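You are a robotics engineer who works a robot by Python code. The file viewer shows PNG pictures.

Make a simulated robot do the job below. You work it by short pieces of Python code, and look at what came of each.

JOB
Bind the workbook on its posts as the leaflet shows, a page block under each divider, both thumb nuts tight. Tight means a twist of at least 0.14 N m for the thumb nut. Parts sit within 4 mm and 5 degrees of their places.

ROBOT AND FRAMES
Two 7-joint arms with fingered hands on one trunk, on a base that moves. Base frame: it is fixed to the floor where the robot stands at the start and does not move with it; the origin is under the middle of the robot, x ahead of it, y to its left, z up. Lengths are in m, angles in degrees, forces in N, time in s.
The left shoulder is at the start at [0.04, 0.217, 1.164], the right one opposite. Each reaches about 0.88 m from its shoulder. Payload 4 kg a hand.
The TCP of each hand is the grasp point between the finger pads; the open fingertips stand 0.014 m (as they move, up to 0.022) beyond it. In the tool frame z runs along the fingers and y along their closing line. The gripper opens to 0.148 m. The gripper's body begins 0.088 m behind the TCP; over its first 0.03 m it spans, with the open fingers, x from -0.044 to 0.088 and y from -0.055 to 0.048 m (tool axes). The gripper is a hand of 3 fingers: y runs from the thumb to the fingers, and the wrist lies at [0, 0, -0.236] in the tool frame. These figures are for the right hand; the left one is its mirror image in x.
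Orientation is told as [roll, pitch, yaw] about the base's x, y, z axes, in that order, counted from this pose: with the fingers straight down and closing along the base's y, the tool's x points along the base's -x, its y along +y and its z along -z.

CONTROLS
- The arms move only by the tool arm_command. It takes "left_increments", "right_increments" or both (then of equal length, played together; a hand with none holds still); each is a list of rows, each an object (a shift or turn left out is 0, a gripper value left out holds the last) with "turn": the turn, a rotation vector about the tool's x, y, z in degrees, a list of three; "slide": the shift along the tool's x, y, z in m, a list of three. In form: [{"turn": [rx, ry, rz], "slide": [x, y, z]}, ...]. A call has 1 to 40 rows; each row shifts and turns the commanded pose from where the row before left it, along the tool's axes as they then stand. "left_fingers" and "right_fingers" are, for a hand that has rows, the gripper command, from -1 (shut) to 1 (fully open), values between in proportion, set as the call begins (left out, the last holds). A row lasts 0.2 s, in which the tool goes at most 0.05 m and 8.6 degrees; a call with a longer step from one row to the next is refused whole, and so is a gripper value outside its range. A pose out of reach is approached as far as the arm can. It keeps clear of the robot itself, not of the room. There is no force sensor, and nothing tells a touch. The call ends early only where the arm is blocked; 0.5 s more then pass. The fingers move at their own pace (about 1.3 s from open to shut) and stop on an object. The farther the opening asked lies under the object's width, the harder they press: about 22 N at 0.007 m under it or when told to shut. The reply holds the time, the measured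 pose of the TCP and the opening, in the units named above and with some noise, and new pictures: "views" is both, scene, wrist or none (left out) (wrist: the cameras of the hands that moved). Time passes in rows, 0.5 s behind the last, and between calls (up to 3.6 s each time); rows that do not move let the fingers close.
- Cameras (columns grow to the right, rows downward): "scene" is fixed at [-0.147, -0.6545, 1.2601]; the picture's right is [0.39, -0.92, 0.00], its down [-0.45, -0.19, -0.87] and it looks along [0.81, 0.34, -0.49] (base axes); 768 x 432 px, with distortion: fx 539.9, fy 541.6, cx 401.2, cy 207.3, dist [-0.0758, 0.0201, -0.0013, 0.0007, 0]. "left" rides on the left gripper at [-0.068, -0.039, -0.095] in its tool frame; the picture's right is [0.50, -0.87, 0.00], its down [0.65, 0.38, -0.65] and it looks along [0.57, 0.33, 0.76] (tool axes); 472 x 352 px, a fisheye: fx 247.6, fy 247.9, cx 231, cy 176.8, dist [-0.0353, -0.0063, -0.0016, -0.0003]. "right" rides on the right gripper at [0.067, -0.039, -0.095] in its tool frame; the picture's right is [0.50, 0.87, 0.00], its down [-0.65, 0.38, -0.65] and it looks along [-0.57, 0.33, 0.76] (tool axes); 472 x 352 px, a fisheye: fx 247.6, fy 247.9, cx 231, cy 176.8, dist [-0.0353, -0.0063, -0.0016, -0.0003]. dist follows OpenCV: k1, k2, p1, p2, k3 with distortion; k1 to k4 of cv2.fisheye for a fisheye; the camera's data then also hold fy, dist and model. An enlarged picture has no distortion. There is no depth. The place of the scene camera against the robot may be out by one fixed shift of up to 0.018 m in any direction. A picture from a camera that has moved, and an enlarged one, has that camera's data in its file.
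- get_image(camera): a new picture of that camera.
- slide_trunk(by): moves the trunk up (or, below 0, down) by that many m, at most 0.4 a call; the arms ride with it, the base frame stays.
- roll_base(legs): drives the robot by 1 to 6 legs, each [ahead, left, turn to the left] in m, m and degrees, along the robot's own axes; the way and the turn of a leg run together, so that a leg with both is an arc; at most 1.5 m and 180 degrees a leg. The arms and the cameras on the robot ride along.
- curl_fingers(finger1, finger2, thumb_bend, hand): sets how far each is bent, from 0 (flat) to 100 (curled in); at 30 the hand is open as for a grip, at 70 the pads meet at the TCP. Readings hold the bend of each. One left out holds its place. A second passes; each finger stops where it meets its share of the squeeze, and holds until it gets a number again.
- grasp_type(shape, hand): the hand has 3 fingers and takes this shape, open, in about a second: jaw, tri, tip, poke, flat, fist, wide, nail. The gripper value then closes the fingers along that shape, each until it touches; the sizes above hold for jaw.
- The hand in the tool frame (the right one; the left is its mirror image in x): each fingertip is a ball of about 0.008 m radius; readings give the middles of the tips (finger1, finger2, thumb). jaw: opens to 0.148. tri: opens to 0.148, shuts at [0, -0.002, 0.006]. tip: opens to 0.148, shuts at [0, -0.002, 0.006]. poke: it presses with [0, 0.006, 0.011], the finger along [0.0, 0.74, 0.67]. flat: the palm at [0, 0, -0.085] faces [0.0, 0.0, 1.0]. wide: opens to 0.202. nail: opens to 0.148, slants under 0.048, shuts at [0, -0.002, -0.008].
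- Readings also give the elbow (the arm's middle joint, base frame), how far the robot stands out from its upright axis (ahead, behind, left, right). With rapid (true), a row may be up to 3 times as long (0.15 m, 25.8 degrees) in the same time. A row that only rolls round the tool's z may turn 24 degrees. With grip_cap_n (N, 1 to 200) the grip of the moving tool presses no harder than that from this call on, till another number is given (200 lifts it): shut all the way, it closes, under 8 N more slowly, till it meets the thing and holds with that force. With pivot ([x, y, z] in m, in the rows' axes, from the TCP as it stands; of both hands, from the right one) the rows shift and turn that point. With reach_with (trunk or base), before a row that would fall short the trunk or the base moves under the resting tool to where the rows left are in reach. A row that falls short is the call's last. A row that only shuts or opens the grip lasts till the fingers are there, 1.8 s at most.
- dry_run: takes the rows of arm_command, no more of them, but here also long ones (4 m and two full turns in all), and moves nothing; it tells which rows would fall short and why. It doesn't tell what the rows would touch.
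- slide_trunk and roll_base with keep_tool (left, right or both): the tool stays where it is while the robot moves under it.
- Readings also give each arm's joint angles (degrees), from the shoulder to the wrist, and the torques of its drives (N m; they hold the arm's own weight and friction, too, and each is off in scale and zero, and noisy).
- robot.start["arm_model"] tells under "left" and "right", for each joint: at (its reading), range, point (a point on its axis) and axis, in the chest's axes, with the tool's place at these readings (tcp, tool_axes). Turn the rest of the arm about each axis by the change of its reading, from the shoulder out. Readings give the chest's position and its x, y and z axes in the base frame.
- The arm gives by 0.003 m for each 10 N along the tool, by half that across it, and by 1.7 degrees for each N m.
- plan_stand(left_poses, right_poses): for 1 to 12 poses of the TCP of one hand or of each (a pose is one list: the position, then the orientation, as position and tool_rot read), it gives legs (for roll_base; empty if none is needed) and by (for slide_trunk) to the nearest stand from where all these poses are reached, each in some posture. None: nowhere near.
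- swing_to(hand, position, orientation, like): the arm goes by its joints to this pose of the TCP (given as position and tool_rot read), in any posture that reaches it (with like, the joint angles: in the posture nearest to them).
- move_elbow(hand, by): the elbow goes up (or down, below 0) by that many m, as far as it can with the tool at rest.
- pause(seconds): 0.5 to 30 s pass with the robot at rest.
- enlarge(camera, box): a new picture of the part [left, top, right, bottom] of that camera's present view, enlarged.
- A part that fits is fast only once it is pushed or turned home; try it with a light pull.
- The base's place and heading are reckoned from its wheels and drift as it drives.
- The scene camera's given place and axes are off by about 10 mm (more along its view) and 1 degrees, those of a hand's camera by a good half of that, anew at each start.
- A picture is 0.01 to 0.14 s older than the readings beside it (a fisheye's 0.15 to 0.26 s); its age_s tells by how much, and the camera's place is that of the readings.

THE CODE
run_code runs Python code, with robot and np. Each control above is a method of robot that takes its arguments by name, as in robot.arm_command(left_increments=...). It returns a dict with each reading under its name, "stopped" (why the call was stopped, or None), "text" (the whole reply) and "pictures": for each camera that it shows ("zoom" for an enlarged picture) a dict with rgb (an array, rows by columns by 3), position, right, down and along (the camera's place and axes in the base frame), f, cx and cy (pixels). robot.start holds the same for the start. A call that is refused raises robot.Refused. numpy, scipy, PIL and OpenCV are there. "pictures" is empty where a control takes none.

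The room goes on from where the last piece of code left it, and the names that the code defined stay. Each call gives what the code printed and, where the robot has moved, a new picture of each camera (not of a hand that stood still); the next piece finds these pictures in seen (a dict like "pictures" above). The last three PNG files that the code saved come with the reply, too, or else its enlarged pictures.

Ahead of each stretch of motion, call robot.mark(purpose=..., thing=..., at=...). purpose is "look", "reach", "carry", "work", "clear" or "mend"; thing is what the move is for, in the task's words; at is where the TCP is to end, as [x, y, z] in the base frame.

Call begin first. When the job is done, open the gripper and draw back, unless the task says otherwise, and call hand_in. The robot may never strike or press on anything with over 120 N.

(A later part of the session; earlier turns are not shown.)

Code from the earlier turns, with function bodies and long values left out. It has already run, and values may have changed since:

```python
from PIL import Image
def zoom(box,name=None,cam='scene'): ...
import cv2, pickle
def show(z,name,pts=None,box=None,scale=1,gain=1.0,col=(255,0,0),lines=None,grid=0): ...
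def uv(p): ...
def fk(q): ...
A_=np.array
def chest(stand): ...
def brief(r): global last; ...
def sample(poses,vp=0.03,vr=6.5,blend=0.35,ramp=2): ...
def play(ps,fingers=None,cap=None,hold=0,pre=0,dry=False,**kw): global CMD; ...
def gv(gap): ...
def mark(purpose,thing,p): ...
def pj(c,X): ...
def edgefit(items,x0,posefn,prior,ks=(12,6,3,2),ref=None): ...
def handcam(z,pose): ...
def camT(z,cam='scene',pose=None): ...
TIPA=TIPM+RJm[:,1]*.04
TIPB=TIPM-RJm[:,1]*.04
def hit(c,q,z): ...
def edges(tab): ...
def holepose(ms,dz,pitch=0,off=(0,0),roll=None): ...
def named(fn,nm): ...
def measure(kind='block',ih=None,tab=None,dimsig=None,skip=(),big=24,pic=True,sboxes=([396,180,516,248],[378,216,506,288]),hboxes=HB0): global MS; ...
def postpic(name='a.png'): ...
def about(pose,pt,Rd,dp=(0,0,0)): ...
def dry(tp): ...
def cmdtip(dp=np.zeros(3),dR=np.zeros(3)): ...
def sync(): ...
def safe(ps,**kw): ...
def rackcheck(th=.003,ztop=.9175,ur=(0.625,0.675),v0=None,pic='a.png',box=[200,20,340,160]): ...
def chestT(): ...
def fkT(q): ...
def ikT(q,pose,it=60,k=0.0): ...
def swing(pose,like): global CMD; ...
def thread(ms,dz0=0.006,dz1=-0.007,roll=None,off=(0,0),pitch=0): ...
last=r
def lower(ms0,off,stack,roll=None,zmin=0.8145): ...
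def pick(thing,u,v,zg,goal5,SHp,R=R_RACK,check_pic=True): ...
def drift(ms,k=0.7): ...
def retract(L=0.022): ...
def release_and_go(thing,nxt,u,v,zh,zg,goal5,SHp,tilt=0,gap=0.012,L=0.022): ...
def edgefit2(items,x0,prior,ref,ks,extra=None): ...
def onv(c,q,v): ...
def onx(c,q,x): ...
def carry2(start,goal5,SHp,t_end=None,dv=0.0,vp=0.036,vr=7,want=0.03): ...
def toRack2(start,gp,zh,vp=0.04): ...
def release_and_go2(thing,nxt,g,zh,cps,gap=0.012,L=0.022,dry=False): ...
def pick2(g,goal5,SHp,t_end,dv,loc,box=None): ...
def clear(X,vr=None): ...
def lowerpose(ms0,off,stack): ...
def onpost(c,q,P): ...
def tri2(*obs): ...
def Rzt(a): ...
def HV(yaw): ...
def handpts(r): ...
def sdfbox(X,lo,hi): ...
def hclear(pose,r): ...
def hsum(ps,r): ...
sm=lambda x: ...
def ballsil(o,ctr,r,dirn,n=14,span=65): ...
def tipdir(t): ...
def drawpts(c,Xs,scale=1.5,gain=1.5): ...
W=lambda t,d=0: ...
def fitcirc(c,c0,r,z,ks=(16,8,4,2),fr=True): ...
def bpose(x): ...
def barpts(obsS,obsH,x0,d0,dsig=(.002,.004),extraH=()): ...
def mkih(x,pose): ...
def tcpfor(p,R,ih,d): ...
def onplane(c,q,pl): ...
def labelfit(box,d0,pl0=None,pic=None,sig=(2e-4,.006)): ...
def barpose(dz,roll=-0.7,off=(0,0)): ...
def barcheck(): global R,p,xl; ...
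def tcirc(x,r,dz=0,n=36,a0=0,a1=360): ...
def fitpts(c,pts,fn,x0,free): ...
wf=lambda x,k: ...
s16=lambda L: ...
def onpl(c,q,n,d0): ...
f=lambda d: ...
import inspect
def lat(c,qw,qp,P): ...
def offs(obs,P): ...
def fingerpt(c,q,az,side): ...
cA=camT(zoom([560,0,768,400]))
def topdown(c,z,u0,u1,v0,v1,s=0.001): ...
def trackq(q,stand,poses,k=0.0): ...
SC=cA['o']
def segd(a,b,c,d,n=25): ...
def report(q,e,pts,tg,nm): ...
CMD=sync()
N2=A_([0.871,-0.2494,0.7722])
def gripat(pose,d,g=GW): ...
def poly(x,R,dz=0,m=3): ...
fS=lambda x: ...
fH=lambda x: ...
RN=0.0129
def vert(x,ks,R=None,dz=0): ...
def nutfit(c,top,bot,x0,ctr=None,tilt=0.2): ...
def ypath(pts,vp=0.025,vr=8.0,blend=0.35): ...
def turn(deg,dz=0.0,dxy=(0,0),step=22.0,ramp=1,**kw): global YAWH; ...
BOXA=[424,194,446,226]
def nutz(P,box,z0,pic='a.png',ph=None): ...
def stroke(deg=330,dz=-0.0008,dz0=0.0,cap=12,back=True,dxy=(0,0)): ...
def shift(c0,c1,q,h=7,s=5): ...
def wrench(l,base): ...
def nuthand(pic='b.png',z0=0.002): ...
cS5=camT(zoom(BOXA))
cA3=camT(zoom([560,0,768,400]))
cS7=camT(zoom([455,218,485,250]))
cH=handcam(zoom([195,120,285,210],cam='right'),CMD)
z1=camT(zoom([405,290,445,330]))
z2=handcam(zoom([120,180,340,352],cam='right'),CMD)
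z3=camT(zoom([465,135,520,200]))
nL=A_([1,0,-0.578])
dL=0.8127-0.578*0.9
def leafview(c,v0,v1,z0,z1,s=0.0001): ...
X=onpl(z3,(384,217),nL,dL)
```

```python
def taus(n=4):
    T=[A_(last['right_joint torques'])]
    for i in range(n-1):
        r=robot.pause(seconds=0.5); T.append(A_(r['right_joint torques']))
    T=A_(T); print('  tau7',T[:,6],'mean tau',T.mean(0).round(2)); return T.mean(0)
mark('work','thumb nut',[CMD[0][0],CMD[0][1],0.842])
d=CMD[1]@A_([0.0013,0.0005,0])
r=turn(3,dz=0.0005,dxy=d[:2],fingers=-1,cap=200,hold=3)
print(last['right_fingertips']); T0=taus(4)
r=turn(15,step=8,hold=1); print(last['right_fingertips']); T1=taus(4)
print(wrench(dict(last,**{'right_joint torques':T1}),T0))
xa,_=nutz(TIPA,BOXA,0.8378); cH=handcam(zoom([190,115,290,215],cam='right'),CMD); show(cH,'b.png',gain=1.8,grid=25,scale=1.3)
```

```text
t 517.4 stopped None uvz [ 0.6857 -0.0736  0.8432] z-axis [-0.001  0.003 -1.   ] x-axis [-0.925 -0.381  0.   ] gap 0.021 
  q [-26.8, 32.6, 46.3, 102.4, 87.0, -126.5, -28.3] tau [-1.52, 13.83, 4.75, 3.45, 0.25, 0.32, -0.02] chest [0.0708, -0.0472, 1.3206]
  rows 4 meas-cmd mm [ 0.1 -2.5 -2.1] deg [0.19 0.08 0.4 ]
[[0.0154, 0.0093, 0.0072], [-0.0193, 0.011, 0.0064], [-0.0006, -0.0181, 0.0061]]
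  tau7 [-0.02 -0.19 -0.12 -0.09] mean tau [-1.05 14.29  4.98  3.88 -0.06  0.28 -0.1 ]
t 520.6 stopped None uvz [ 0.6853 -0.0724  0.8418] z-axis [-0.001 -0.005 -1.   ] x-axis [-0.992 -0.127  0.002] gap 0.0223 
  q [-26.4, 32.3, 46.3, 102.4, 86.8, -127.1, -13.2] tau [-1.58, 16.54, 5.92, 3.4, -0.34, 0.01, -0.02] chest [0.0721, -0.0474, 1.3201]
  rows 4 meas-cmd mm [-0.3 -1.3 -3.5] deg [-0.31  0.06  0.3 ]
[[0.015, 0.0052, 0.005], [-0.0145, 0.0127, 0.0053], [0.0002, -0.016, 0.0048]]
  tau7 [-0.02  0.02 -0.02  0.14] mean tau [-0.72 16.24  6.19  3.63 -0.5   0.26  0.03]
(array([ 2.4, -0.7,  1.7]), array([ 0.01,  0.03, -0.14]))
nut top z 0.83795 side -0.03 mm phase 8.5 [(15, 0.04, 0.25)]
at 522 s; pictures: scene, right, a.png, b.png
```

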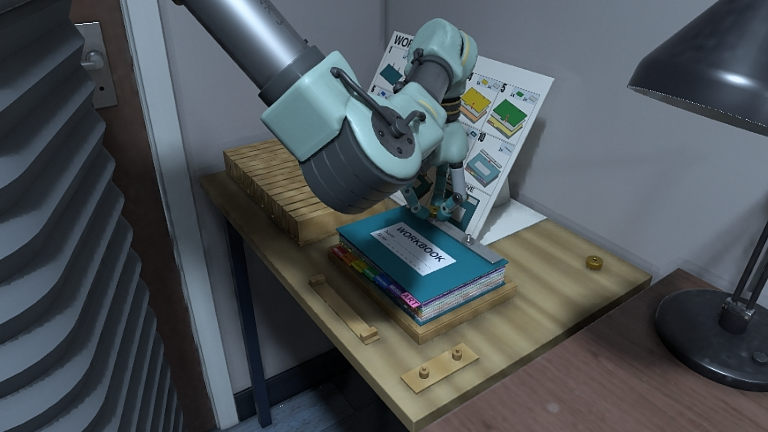

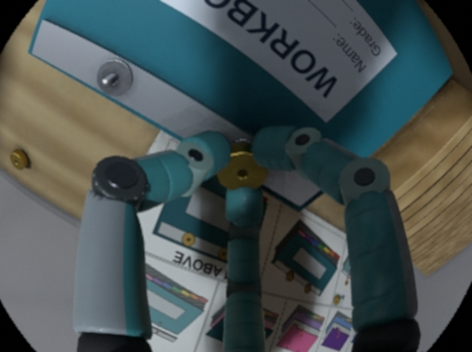

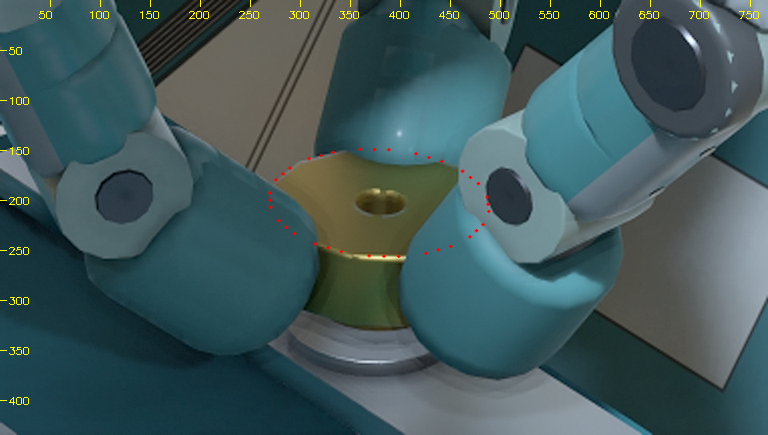

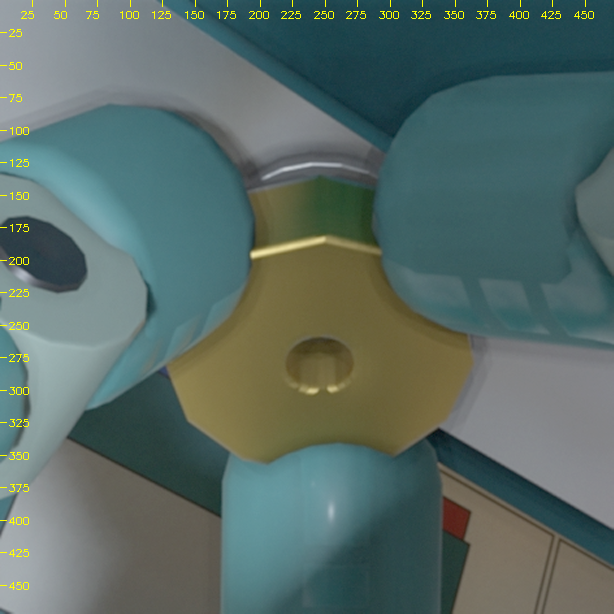

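```python
r=turn(15,step=8,hold=1); print(last['right_fingertips']); T2=taus(5)
print(wrench(dict(last,**{'right_joint torques':T2}),T0))
xa,_=nutz(TIPA,BOXA,0.8378); cH=handcam(zoom([190,115,290,215],cam='right'),CMD); show(cH,'b.png',gain=1.8,grid=25,scale=1.3)
```

```text
t 523.5 stopped None uvz [ 0.6844 -0.0718  0.8428] z-axis [ 0.001 -0.005 -1.   ] x-axis [-0.993  0.117 -0.002] gap 0.0223 
  q [-26.1, 32.1, 46.3, 102.6, 86.7, -127.6, 1.1] tau [-0.56, 16.62, 6.5, 4.04, -0.56, 0.56, 0.31] chest [0.0714, -0.0477, 1.3208]
  rows 4 meas-cmd mm [-1.3 -0.7 -2.5] deg [-0.31 -0.06  1.3 ]
[[0.0136, 0.0042, 0.005], [-0.0153, 0.0133, 0.0047], [0.0002, -0.016, 0.0048]]
  tau7 [0.31 0.36 0.31 0.34 0.41] mean tau [-0.25 16.72  6.96  4.13 -0.67  0.55  0.35]
(array([ 3.5, -0.2,  3.1]), array([ 0.01,  0.01, -0.45]))
nut top z 0.83763 side -0.11 mm phase 22.6 [(12, 0.06, 0.44)]
at 526 s; pictures: scene, right, a.png, b.png
```

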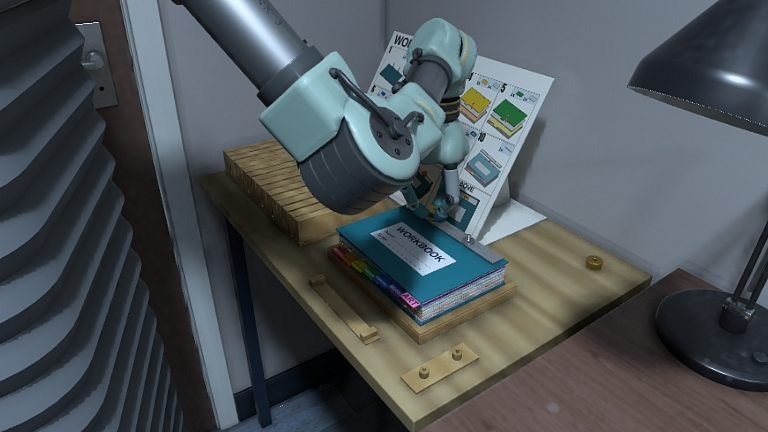

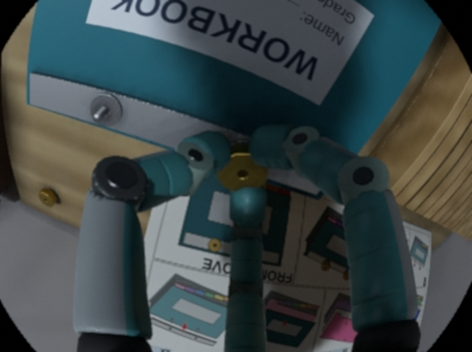

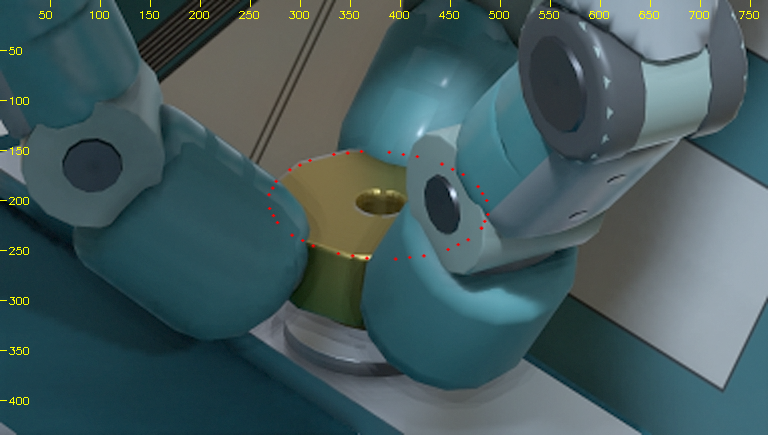

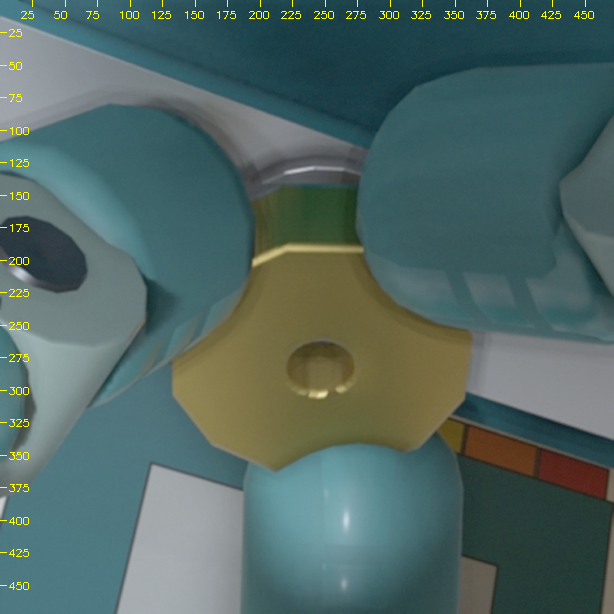

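```python
mark('clear','thumb nut',[0.745,-0.235,0.885])
play([CMD],fingers=gv(0.044),hold=1)
xa,_=nutz(TIPA,BOXA,0.8378,pic=None)
cW=camT(zoom([390,5,510,130])); 
q=A_(last['right_joint angles']); p,R,pts,ax=fk(q); o,Rc=chestT(); Pw=o+pts@Rc.T; Aw=ax@Rc.T
print('wrist',Pw[5],'axis5',Aw[4],'axis6',Aw[5])
L=[Pw[5]+Aw[5]*s for s in np.arange(-0.06,0.061,0.01)]+[Pw[5]-Aw[4]*s for s in (0.03,0.06,0.09)]
Image.fromarray(drawpts(cW,[A_(L)],scale=2)).save('a.png'); print(pj(cW,A_(L)).round(), 'px/mm',cW['f']/np.linalg.norm(Pw[5]-SC)/1000)
st=(0.078+0.095,-0.011,68.4,1.32); cur=(A_([0.84,-0.235,0.885]),HV(-60))
res=trackq(q,(0.078,-0.011,68.4,1.32),sample([CMD,(CMD[0]+[0,0,0.045],CMD[1]),(cur[0]-[0.095,0,0],cur[1])]))
res=trackq(res[-1][0],st,sample([cur,(A_([0.868,-0.25,0.776]),HV(-60))])); report(*res[-1],N2,'N2')
p,R,pts,ax=fk(res[-1][0]); Rb=chest(st)[1]; print('at N2 axis5',Rb@ax[4],'axis6',Rb@ax[5])
```

```text
t 527.3 stopped None uvz [ 0.6855 -0.0726  0.8455] z-axis [ 0.003 -0.004 -1.   ] x-axis [-0.991  0.134 -0.003] gap 0.0436 
  q [-26.1, 32.3, 46.4, 102.7, 86.9, -127.7, 2.3] tau [-1.62, 13.31, 4.8, 2.65, -0.07, 0.15, -0.11] chest [0.0715, -0.0475, 1.3208]
  rows 2 meas-cmd mm [-0.2 -1.6  0.2] deg [-0.23 -0.17  0.3 ]
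nut top z 0.83791 side -0.20 mm phase 9.7 [(24, 0.06, 0.3)]
wrist [ 0.6845 -0.0731  1.0817] axis5 [0.7594 0.6155 0.2109] axis6 [ 0.8638 -0.0827 -0.4971]
[[243.  96.]
 [263. 108.]
 [282. 119.]
 [301. 130.]
 [320. 142.]
 [338. 152.]
 [356. 163.]
 [374. 174.]
 [391. 184.]
 [409. 194.]
 [425. 204.]
 [442. 214.]
 [458. 224.]
 [340. 198.]
 [323. 234.]
 [305. 273.]] px/mm 2.471110271080358
  N2 q [-20, 39, 66, 53, 65, -100, -92] e 0.0000 elbow [ 0.6  -0.22  1.07] d 0.603 los 0.19 shade 0.25
at N2 axis5 [ 0.9916 -0.0582 -0.1154] axis6 [ 0.4012 -0.7675 -0.5001]
at 527 s; pictures: scene, right, a.png
```

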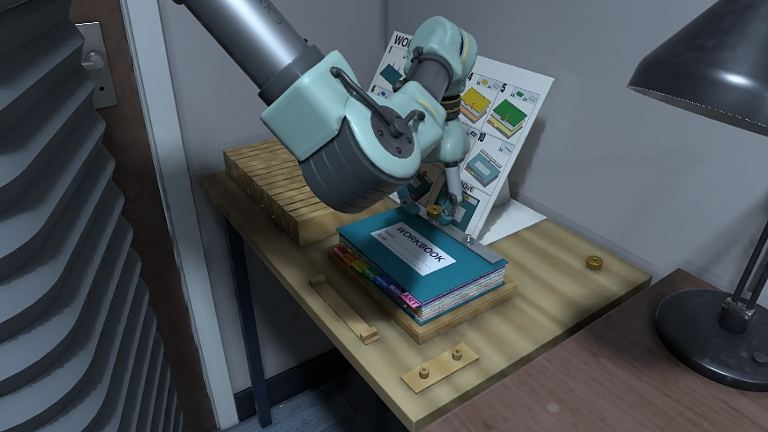

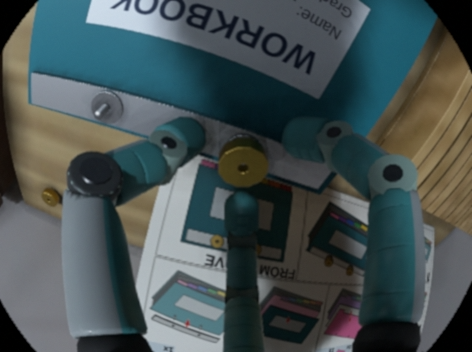

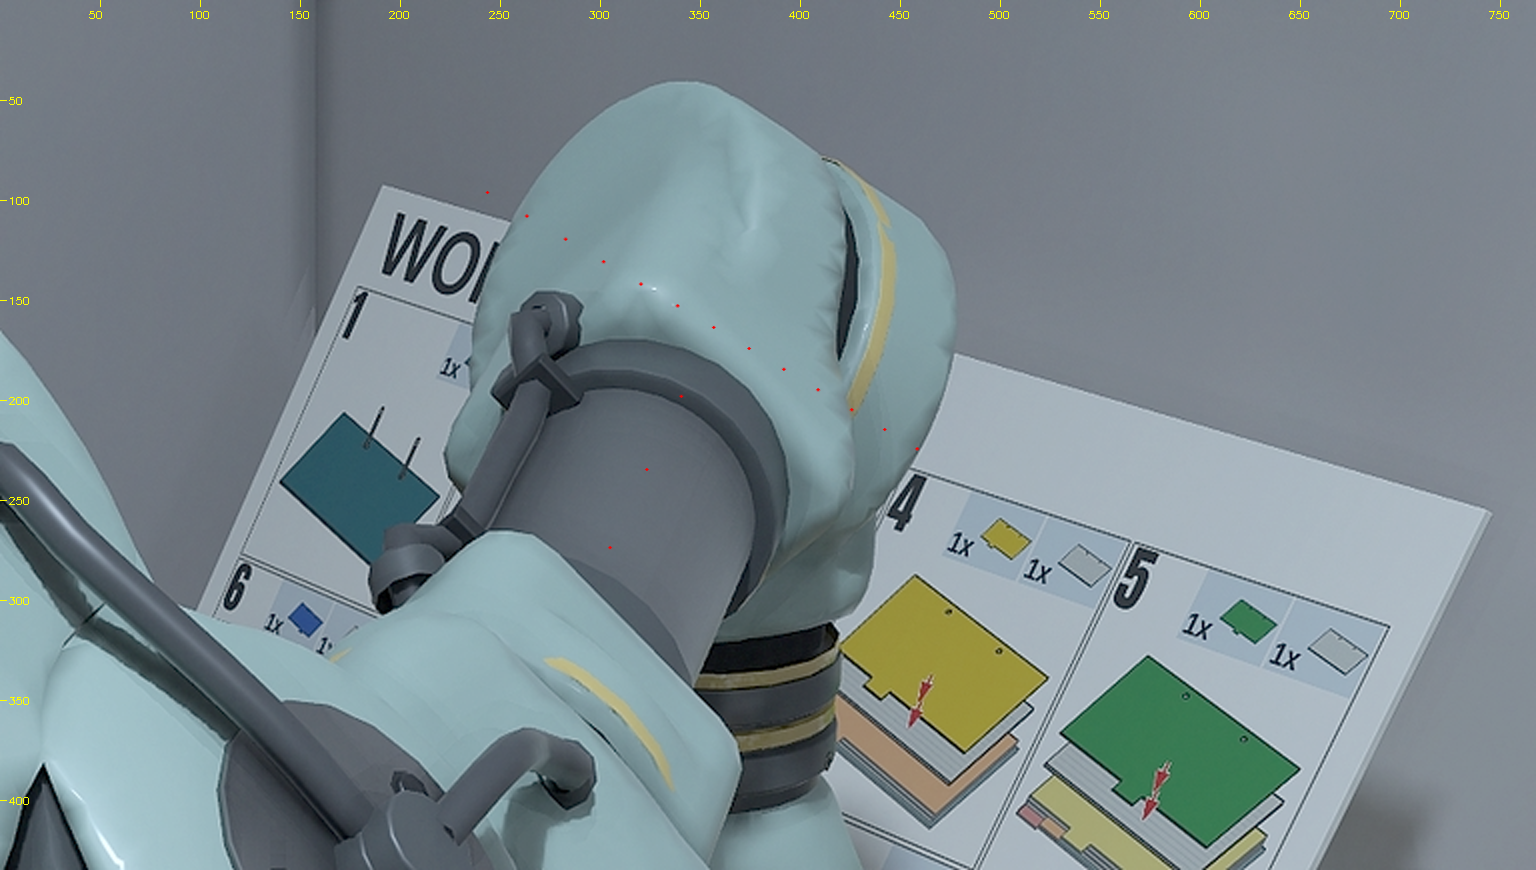

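```python
mark('reach','thumb nut',[0.868,-0.25,0.777])
ps=ypath([((CMD[0][0],CMD[0][1],0.885),-97),((0.745,-0.24,0.885),-62)],vp=0.028)
hsum(ps,0.03); safe(ps); YAWH=-62.0
r=robot.roll_base(legs=[[0.035,-0.0883,0]]); brief(r)
print(uv(np.r_[last['robot x, y, heading'][:2],0]),last['robot x, y, heading'],uv(last['left_position']))
CMD=sync(); SHOULDER=fkT(A_(last['right_joint angles']))[2][1]; print(CMD,SHOULDER)
cP=handcam(zoom([140,20,380,260],cam='right'),CMD); show(cP,'a.png',gain=1.7,grid=25,scale=2.5)
cS=camT(zoom([520,60,700,300])); show(cS,'b.png',gain=1.3,grid=50,scale=1.8)
```

```text
10 {'table': 0.076, 'jig': 0.057, 'book': 0.019, 'tabs': 0.098, 'leaf': 0.04, 'desk': 0.115} wr-sh 0.442..0.524
t 529.8 stopped None uvz [ 0.7446 -0.2424  0.8826] z-axis [-0.001  0.002 -1.   ] x-axis [-0.882 -0.471  0.   ] gap 0.0439 
  q [-33.1, 36.0, 72.0, 82.7, 89.2, -128.1, -62.8] tau [-6.05, 15.34, 4.12, 3.22, -0.1, 0.24, 0.01] chest [0.0705, -0.0486, 1.3209]
  rows 10 meas-cmd mm [-0.4 -2.4 -2.4] deg [0.09 0.05 0.1 ]
t 531.8 stopped None uvz [ 0.8339 -0.2401  0.8847] z-axis [ 0.  0. -1.] x-axis [-0.883 -0.469  0.   ] gap 0.0439 
  q [-33.3, 35.9, 72.1, 83.3, 89.5, -128.3, -62.3] tau [-4.63, 16.07, 4.24, 2.65, -0.1, 0.23, -0.15] chest [0.1487, -0.0932, 1.3201]
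[ 0.1733 -0.0014  0.    ] [0.147, -0.0917, 37.0] [0.1549 0.3105 1.256 ]
cmd-meas mm [ 1.36 -0.47 -1.71] deg [-0.05  0.03  0.01] res 0.0014183258081096328
(array([ 0.8353, -0.2405,  0.883 ]), array([[-0.8828, -0.4697, -0.0004],
       [-0.4697,  0.8828, -0.0009],
       [ 0.0008, -0.0005, -1.    ]])) [ 0.3897 -0.048   1.321 ]
at 532 s; pictures: scene, right, left, a.png, b.png
```

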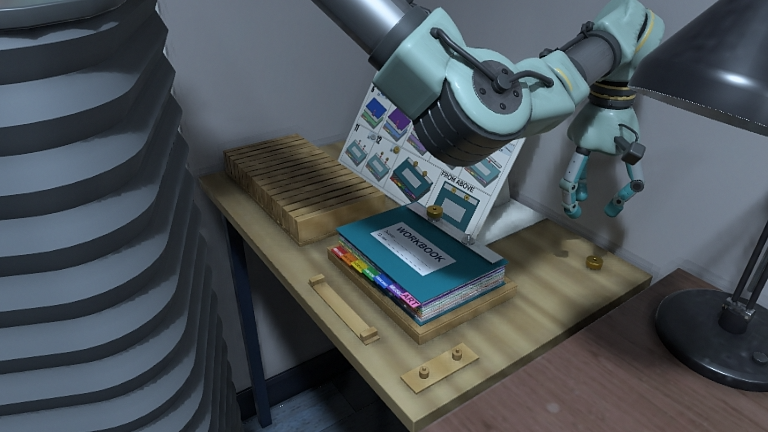

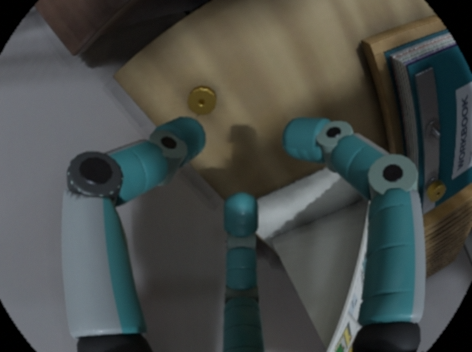

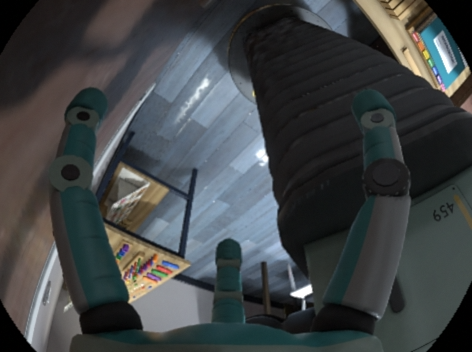

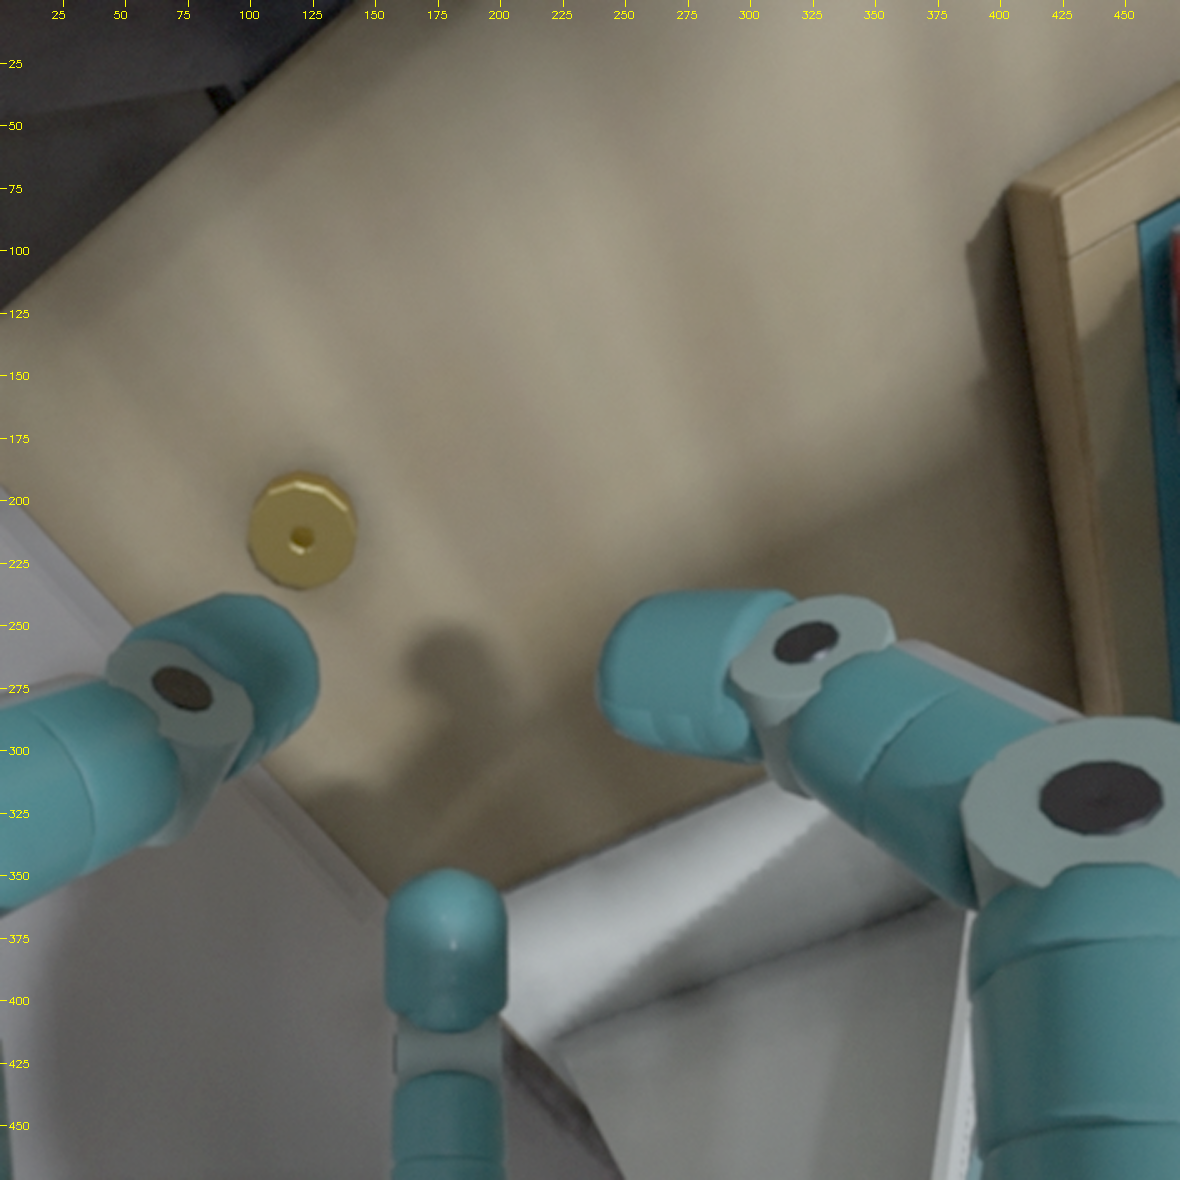

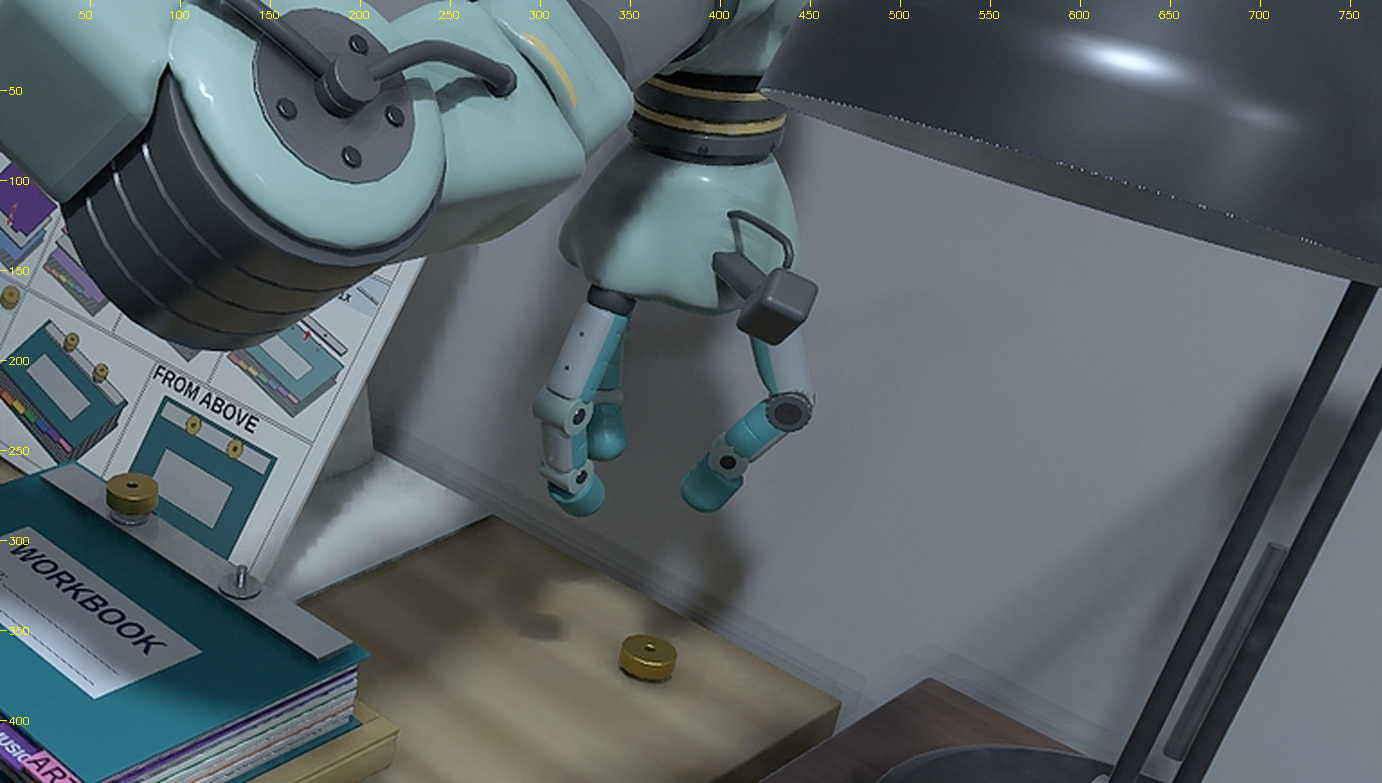

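```python
cH=handcam(zoom([180,75,225,125],cam='right'),CMD); cH['mask']=False
h=hit(cP,(121,215),0.7722); print('nut in cmd frame',h,'scene',N2)
best=None
for p0 in (0,10,20):
    fn=lambda x:poly(np.r_[x[:2],0.7722,0,0,x[3]],x[2])
    x,sd,st=edgefit([(cH,fn,0.5)],[h[0],h[1],RN,np.radians(p0)],None,A_([.004,.004,.0005,.3]),ks=(8,4,2)); print(x,np.degrees(x[3])%30,st)
    if best is None or st[0][2]<best[0]: best=(st[0][2],x)
x=best[1]; Image.fromarray(drawpts(cH,[fn(x)[0]],scale=1.5)).save('a.png')
cS=camT(zoom([580,250,610,278])); cS['mask']=False
for p0 in (0,10,20):
    xs,sd,st=edgefit([(cS,fn,0.5)],[N2[0],N2[1],RN,np.radians(p0)],None,A_([.004,.004,.0005,.3]),ks=(8,4,2)); print(xs,np.degrees(xs[3])%30,st)
```

```text
nut in cmd frame [ 0.868  -0.2486  0.7722] scene [ 0.871  -0.2494  0.7722]
[ 0.8685 -0.2488  0.013   0.0086] 0.49494168255346027 [(20, -0.09, 0.45)]
[ 0.8684 -0.2489  0.0131  0.0165] 0.9443778653749652 [(24, 0.07, 0.32)]
[ 0.8685 -0.2488  0.0131  0.4674] 26.78170109620779 [(16, 0.14, 0.47)]
[ 0.8705 -0.2494  0.0127  0.0034] 0.1927272379666718 [(24, 0.07, 0.43)]
[ 0.8705 -0.2493  0.0127  0.0056] 0.31925818285924285 [(16, 0.02, 0.32)]
[ 0.8701 -0.2498  0.0131  0.5045] 28.907556587915433 [(20, 0.09, 0.3)]
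at 532 s; pictures: a.png
```

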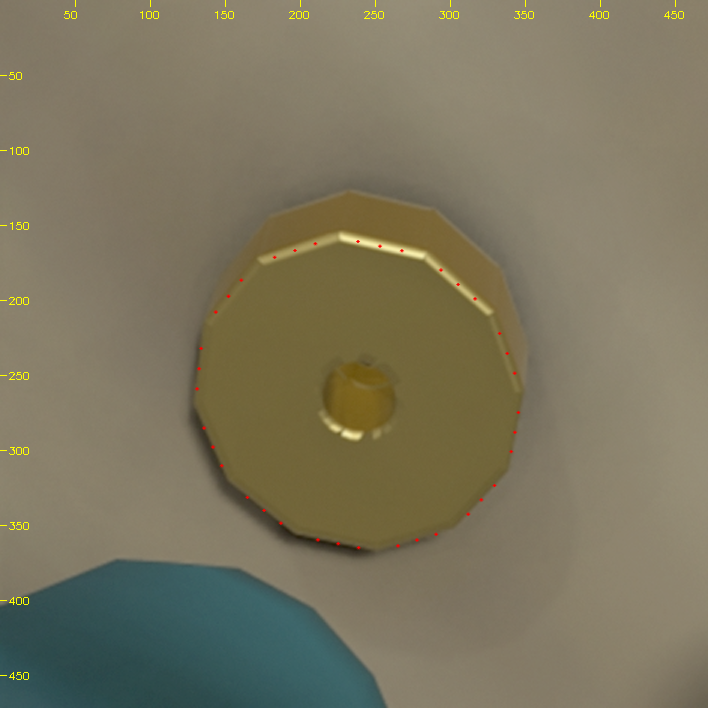

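```python
y=-52
t=A_([0.868,-0.2488,0.797])-HV(y)@A_([-0.0002,-0.0015,0]); print(t)
ps=ypath([((t[0]-0.003,t[1],0.84),-54),(t,y)],vp=0.022,blend=0.45)
hsum(ps,0.028); safe(ps,fingers=gv(0.039),cap=12,hold=2); YAWH=float(y)
cH=handcam(zoom([180,100,300,240],cam='right'),CMD); cH['mask']=False
fH=lambda x:poly(np.r_[x[:3],0,0,x[3]],RN)
xh,sd,st=edgefit([(cH,fH,0.5)],[0.868,-0.2488,0.7722,0.0],None,A_([.01,.01,.01,.2]),ks=(14,8,4,2)); print(xh,sd,st)
Image.fromarray(drawpts(cH,[fH(xh)[0],poly(np.r_[xh[:3],0,0,xh[3]],RN,-0.009)[0]])).save('b.png')
cS=camT(zoom([560,170,660,290])); show(cS,'a.png',gain=1.3,grid=50,scale=1.8)
```

```text
[ 0.8669 -0.2477  0.797 ]
7 {'table': 0.019, 'jig': 0.099, 'book': 0.103, 'tabs': 0.235, 'leaf': 0.066, 'desk': 0.068} wr-sh 0.531..0.592
t 533.6 stopped None uvz [ 0.8689 -0.2471  0.7982] z-axis [-0.    -0.002 -1.   ] x-axis [-0.789 -0.614  0.002] gap 0.0383 
  q [-24.6, 39.4, 65.2, 59.4, 71.4, -104.9, -94.7] tau [-4.16, 17.62, 3.65, 3.41, -0.08, 0.24, -0.09] chest [0.1505, -0.0939, 1.3198]
  rows 9 meas-cmd mm [1.9 0.6 1.2] deg [-0.14  0.02 -0.1 ]
[ 0.8722 -0.2498  0.7686  0.0021] [0.0001 0.0002 0.0003 0.0198] [(26, 0.09, 0.36)]
at 534 s; pictures: scene, right, b.png, a.png
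```

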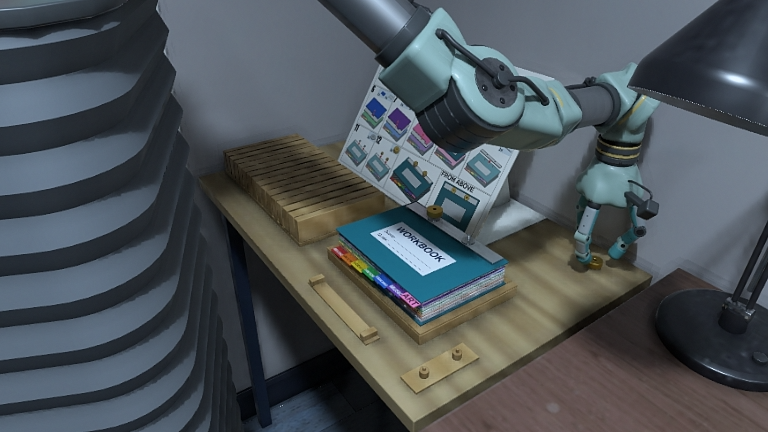

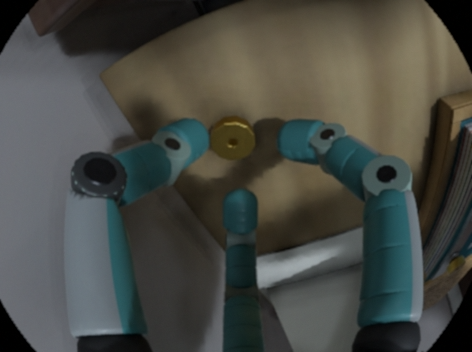

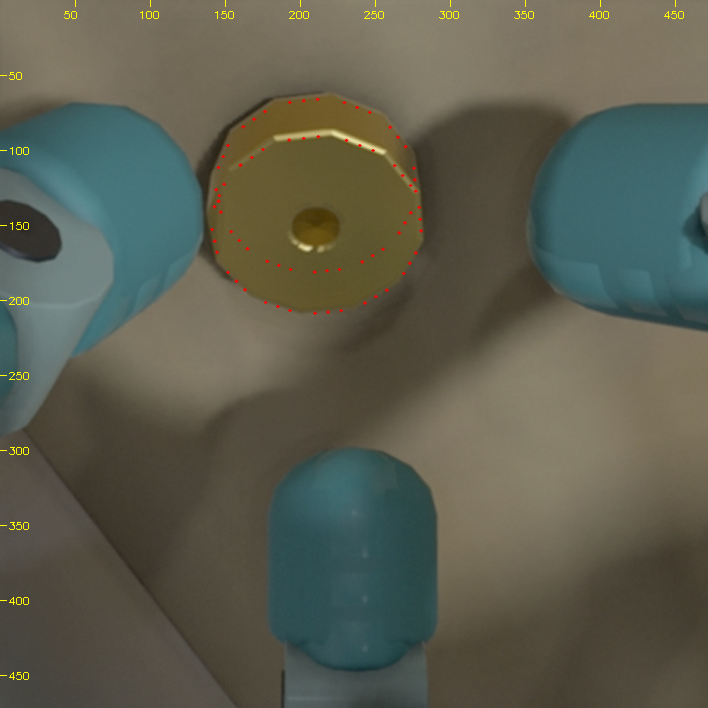

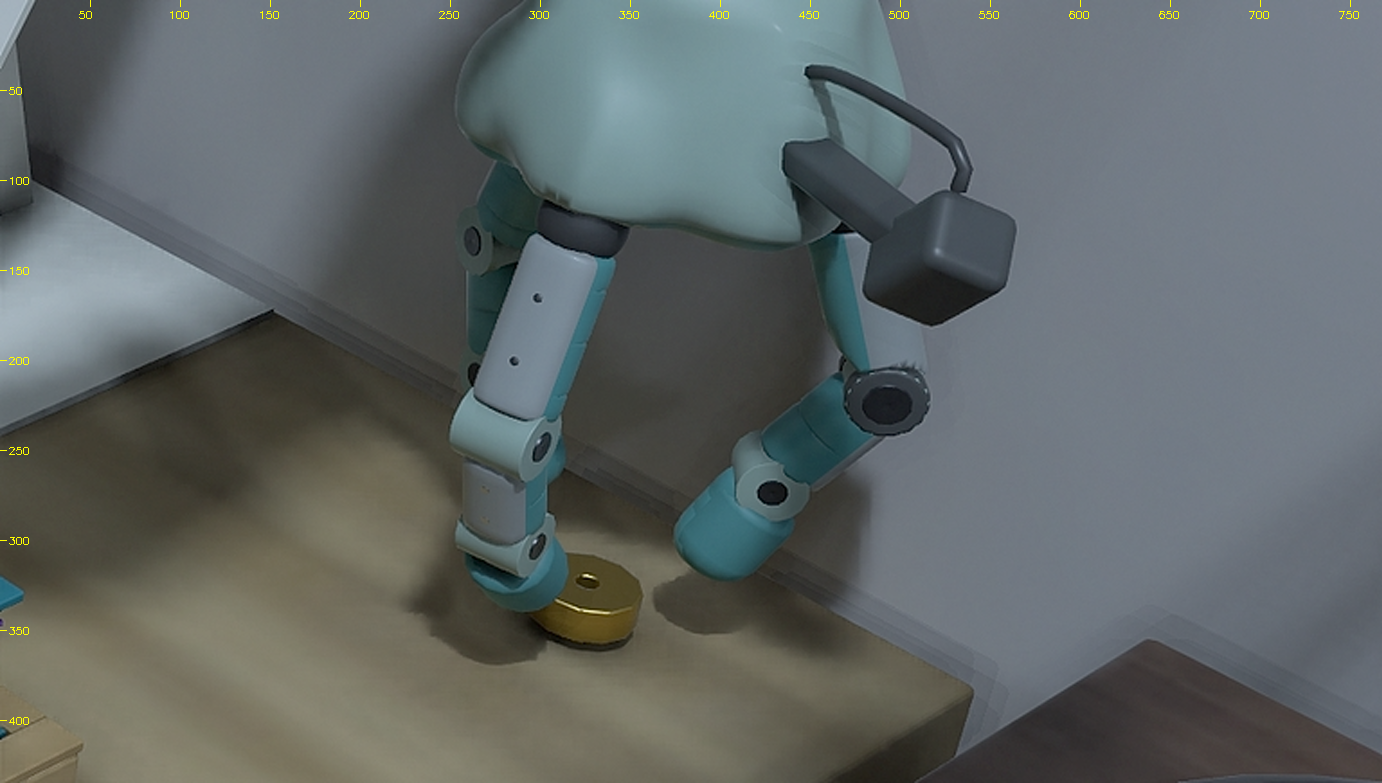

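```python
tg=A_([0.8718,-0.2498,0.7755])-HV(y)@A_([-0.0002,-0.0015,0]); print(tg)
ps=sample([CMD,(A_([tg[0],tg[1],0.788]),HV(y)),(tg,HV(y))],vp=0.008,vr=5,blend=0.3,ramp=1)
safe(ps,hold=3)
g,off,st=nuthand()
cS=camT(zoom([560,200,660,290])); show(cS,'a.png',gain=1.3,grid=50,scale=1.5)
```

```text
[ 0.8707 -0.2487  0.7755]
t 535.1 stopped None uvz [ 0.8719 -0.2481  0.776 ] z-axis [ 0.001 -0.001 -1.   ] x-axis [-0.789 -0.614  0.   ] gap 0.0383 
  q [-22.5, 40.5, 63.2, 52.7, 68.4, -98.5, -99.8] tau [-3.62, 18.23, 3.24, 3.62, -0.05, 0.19, -0.06] chest [0.1504, -0.0939, 1.3198]
  rows 7 meas-cmd mm [1.2 0.7 0.5] deg [-0.08 -0.06 -0.1 ]
nut in tool mm [ 1.11 -2.25  2.76] right -1.40 off flats 7.1 [(27, -0.05, 0.23), (8, -0.15, 0.2)]
at 535 s; pictures: scene, right, b.png, a.png
```

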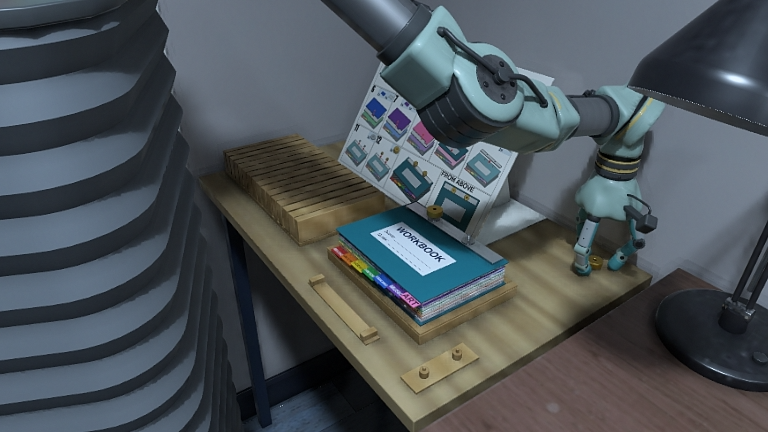

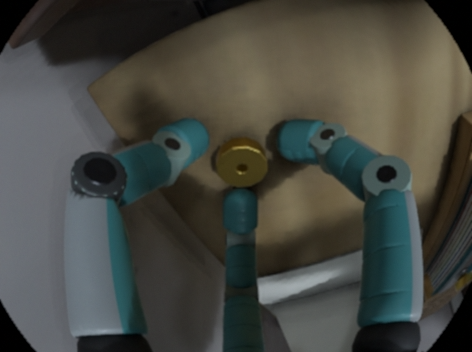

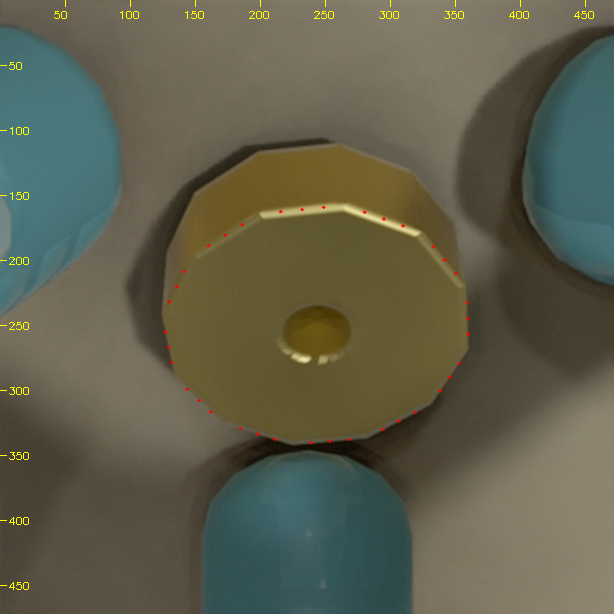

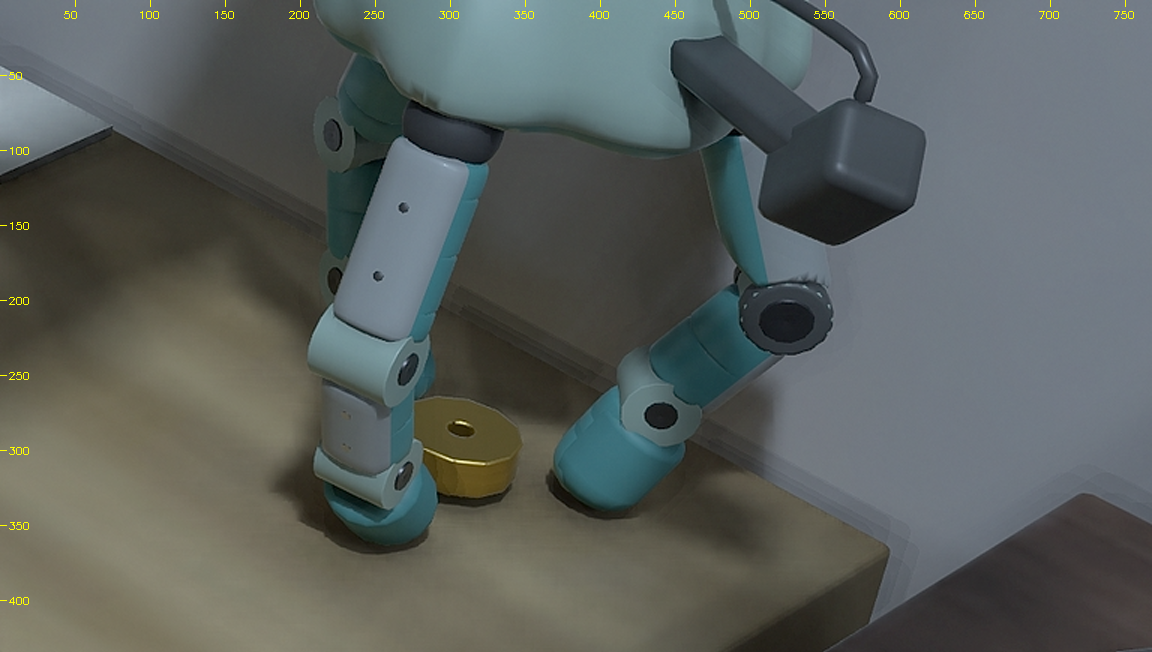

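```python
play([CMD],fingers=-1,cap=12,hold=2)
print(last['right_fingertips'])
mark('carry','thumb nut',[0.689,-0.150,0.847])
p=CMD[0].copy()
play([(p+[du,0,z],HV(y)) for du,z in ((0,0.005),(-0.002,0.014),(-0.006,0.026))],hold=2)
print(last['right_fingertips'])
g,off,st=nuthand(z0=0.001)
cH=handcam(zoom([200,130,280,210],cam='right'),CMD); show(cH,'a.png',gain=1.6,grid=25,scale=1.5); cH['mask']=False
```

```text
t 536.7 stopped None uvz [ 0.8719 -0.2479  0.776 ] z-axis [ 0.001 -0.001 -1.   ] x-axis [-0.789 -0.614  0.   ] gap 0.0202 
  q [-22.5, 40.5, 63.2, 52.8, 68.4, -98.5, -99.8] tau [-3.75, 17.9, 3.2, 3.49, -0.01, 0.15, -0.1] chest [0.1504, -0.0939, 1.3198]
  rows 3 meas-cmd mm [1.2 0.9 0.5] deg [-0.08 -0.06 -0.1 ]
[[0.0151, 0.0085, 0.0065], [-0.0165, 0.0095, 0.0056], [0.0006, -0.0175, 0.0063]]
t 537.8 stopped None uvz [ 0.8655 -0.2481  0.8015] z-axis [ 0.002 -0.003 -1.   ] x-axis [-0.789 -0.614 -0.   ] gap 0.0202 
  q [-24.6, 38.8, 66.5, 60.9, 71.3, -106.6, -94.1] tau [-3.98, 17.46, 3.86, 3.59, 0.03, 0.02, 0.01] chest [0.1502, -0.0937, 1.3196]
  rows 5 meas-cmd mm [0.8 0.6 0. ] deg [-0.16 -0.12 -0.1 ]
[[0.0151, 0.0085, 0.0065], [-0.0165, 0.0095, 0.0056], [0.0006, -0.0175, 0.0063]]
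nut in tool mm [ 0.67 -2.01  2.22] right -1.41 off flats 6.8 [(18, -0.01, 0.23), (8, 0.02, 0.05)]
at 538 s; pictures: scene, right, b.png, a.png
```

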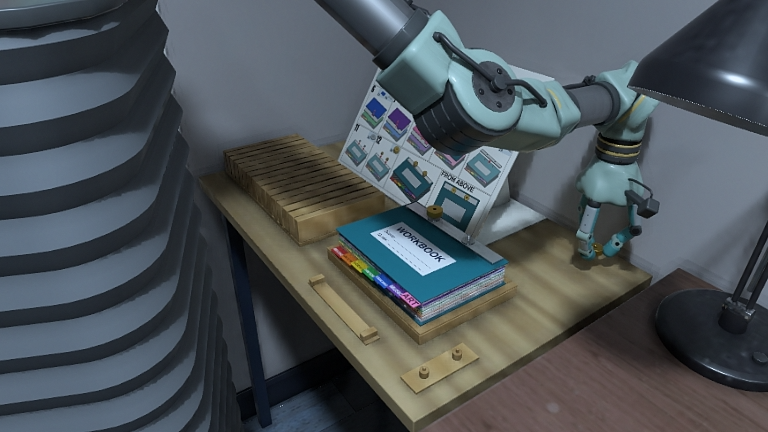

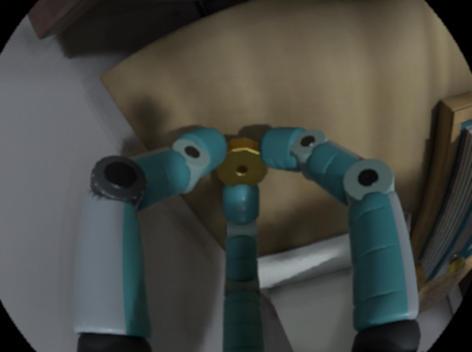

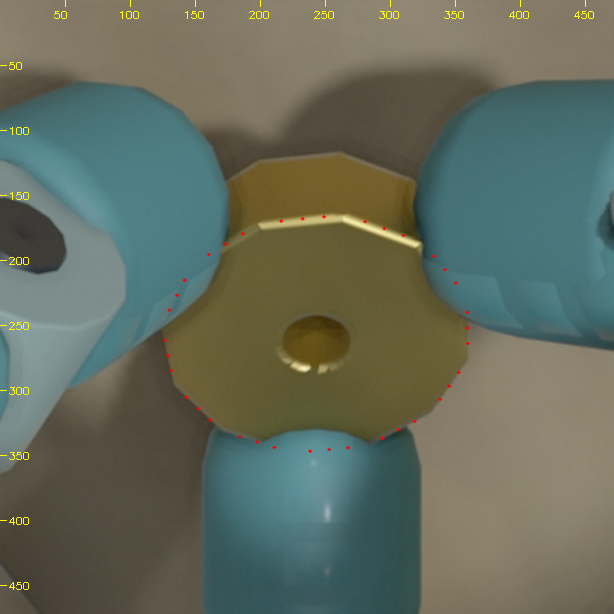

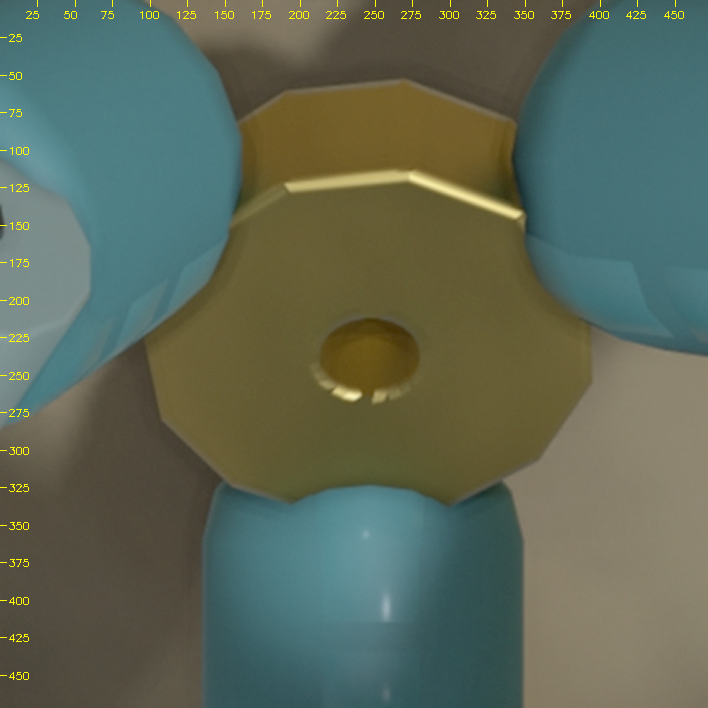

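```python
y=52; t=A_([0.6867,-0.1518,0.8545])
ps=ypath([((0.845,-0.247,0.868),-42),((0.72,-0.175,0.882),25),((t[0],t[1],0.876),45),(t,y)],vp=0.028)
hsum(ps,0.018); print(np.round([p[0] for p in ps],3).tolist())
res=trackq(A_(last['right_joint angles']),(0.171,-0.008,68.5,1.32),ps); report(*res[-1],TIPB,'B')
safe(ps,hold=3); YAWH=float(y)
BOXB=[458,218,480,250]
cS2=camT(zoom(BOXB)); show(cS2,'a.png',gain=1.4,grid=25,scale=1.5)
cH3=handcam(zoom([195,105,285,195],cam='right'),CMD); show(cH3,'b.png',gain=1.8,grid=25,scale=1.5)
```

```text
16 {'table': 0.032, 'jig': 0.058, 'book': 0.02, 'tabs': 0.098, 'leaf': 0.047, 'desk': 0.079} wr-sh 0.381..0.582
[[0.862, -0.249, 0.81], [0.857, -0.248, 0.828], [0.847, -0.246, 0.854], [0.832, -0.239, 0.865], [0.818, -0.231, 0.87], [0.803, -0.223, 0.873], [0.788, -0.214, 0.874], [0.773, -0.206, 0.876], [0.758, -0.197, 0.878], [0.744, -0.189, 0.879], [0.729, -0.18, 0.88], [0.715, -0.171, 0.88], [0.701, -0.162, 0.879], [0.689, -0.154, 0.874], [0.687, -0.152, 0.863], [0.687, -0.152, 0.854]]
  B q [-37, 17, 60, 118, 91, -134, -152] e 0.0000 elbow [ 0.44 -0.27  1.04] d 0.392 los 0.10 shade 0.29
t 541.7 stopped None uvz [ 0.6861 -0.1527  0.8546] z-axis [-0.005 -0.001 -1.   ] x-axis [ 0.789 -0.614 -0.003] gap 0.0201 
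  q [-37.4, 16.9, 59.4, 118.1, 90.9, -133.4, -152.0] tau [-6.12, 9.34, 3.96, 2.54, -0.05, 0.18, -0.05] chest [0.1498, -0.094, 1.3207]
  rows 19 meas-cmd mm [-0.6 -0.9  0.1] deg [-0.03  0.28  0.1 ]
at 542 s; pictures: scene, right, a.png, b.png
```

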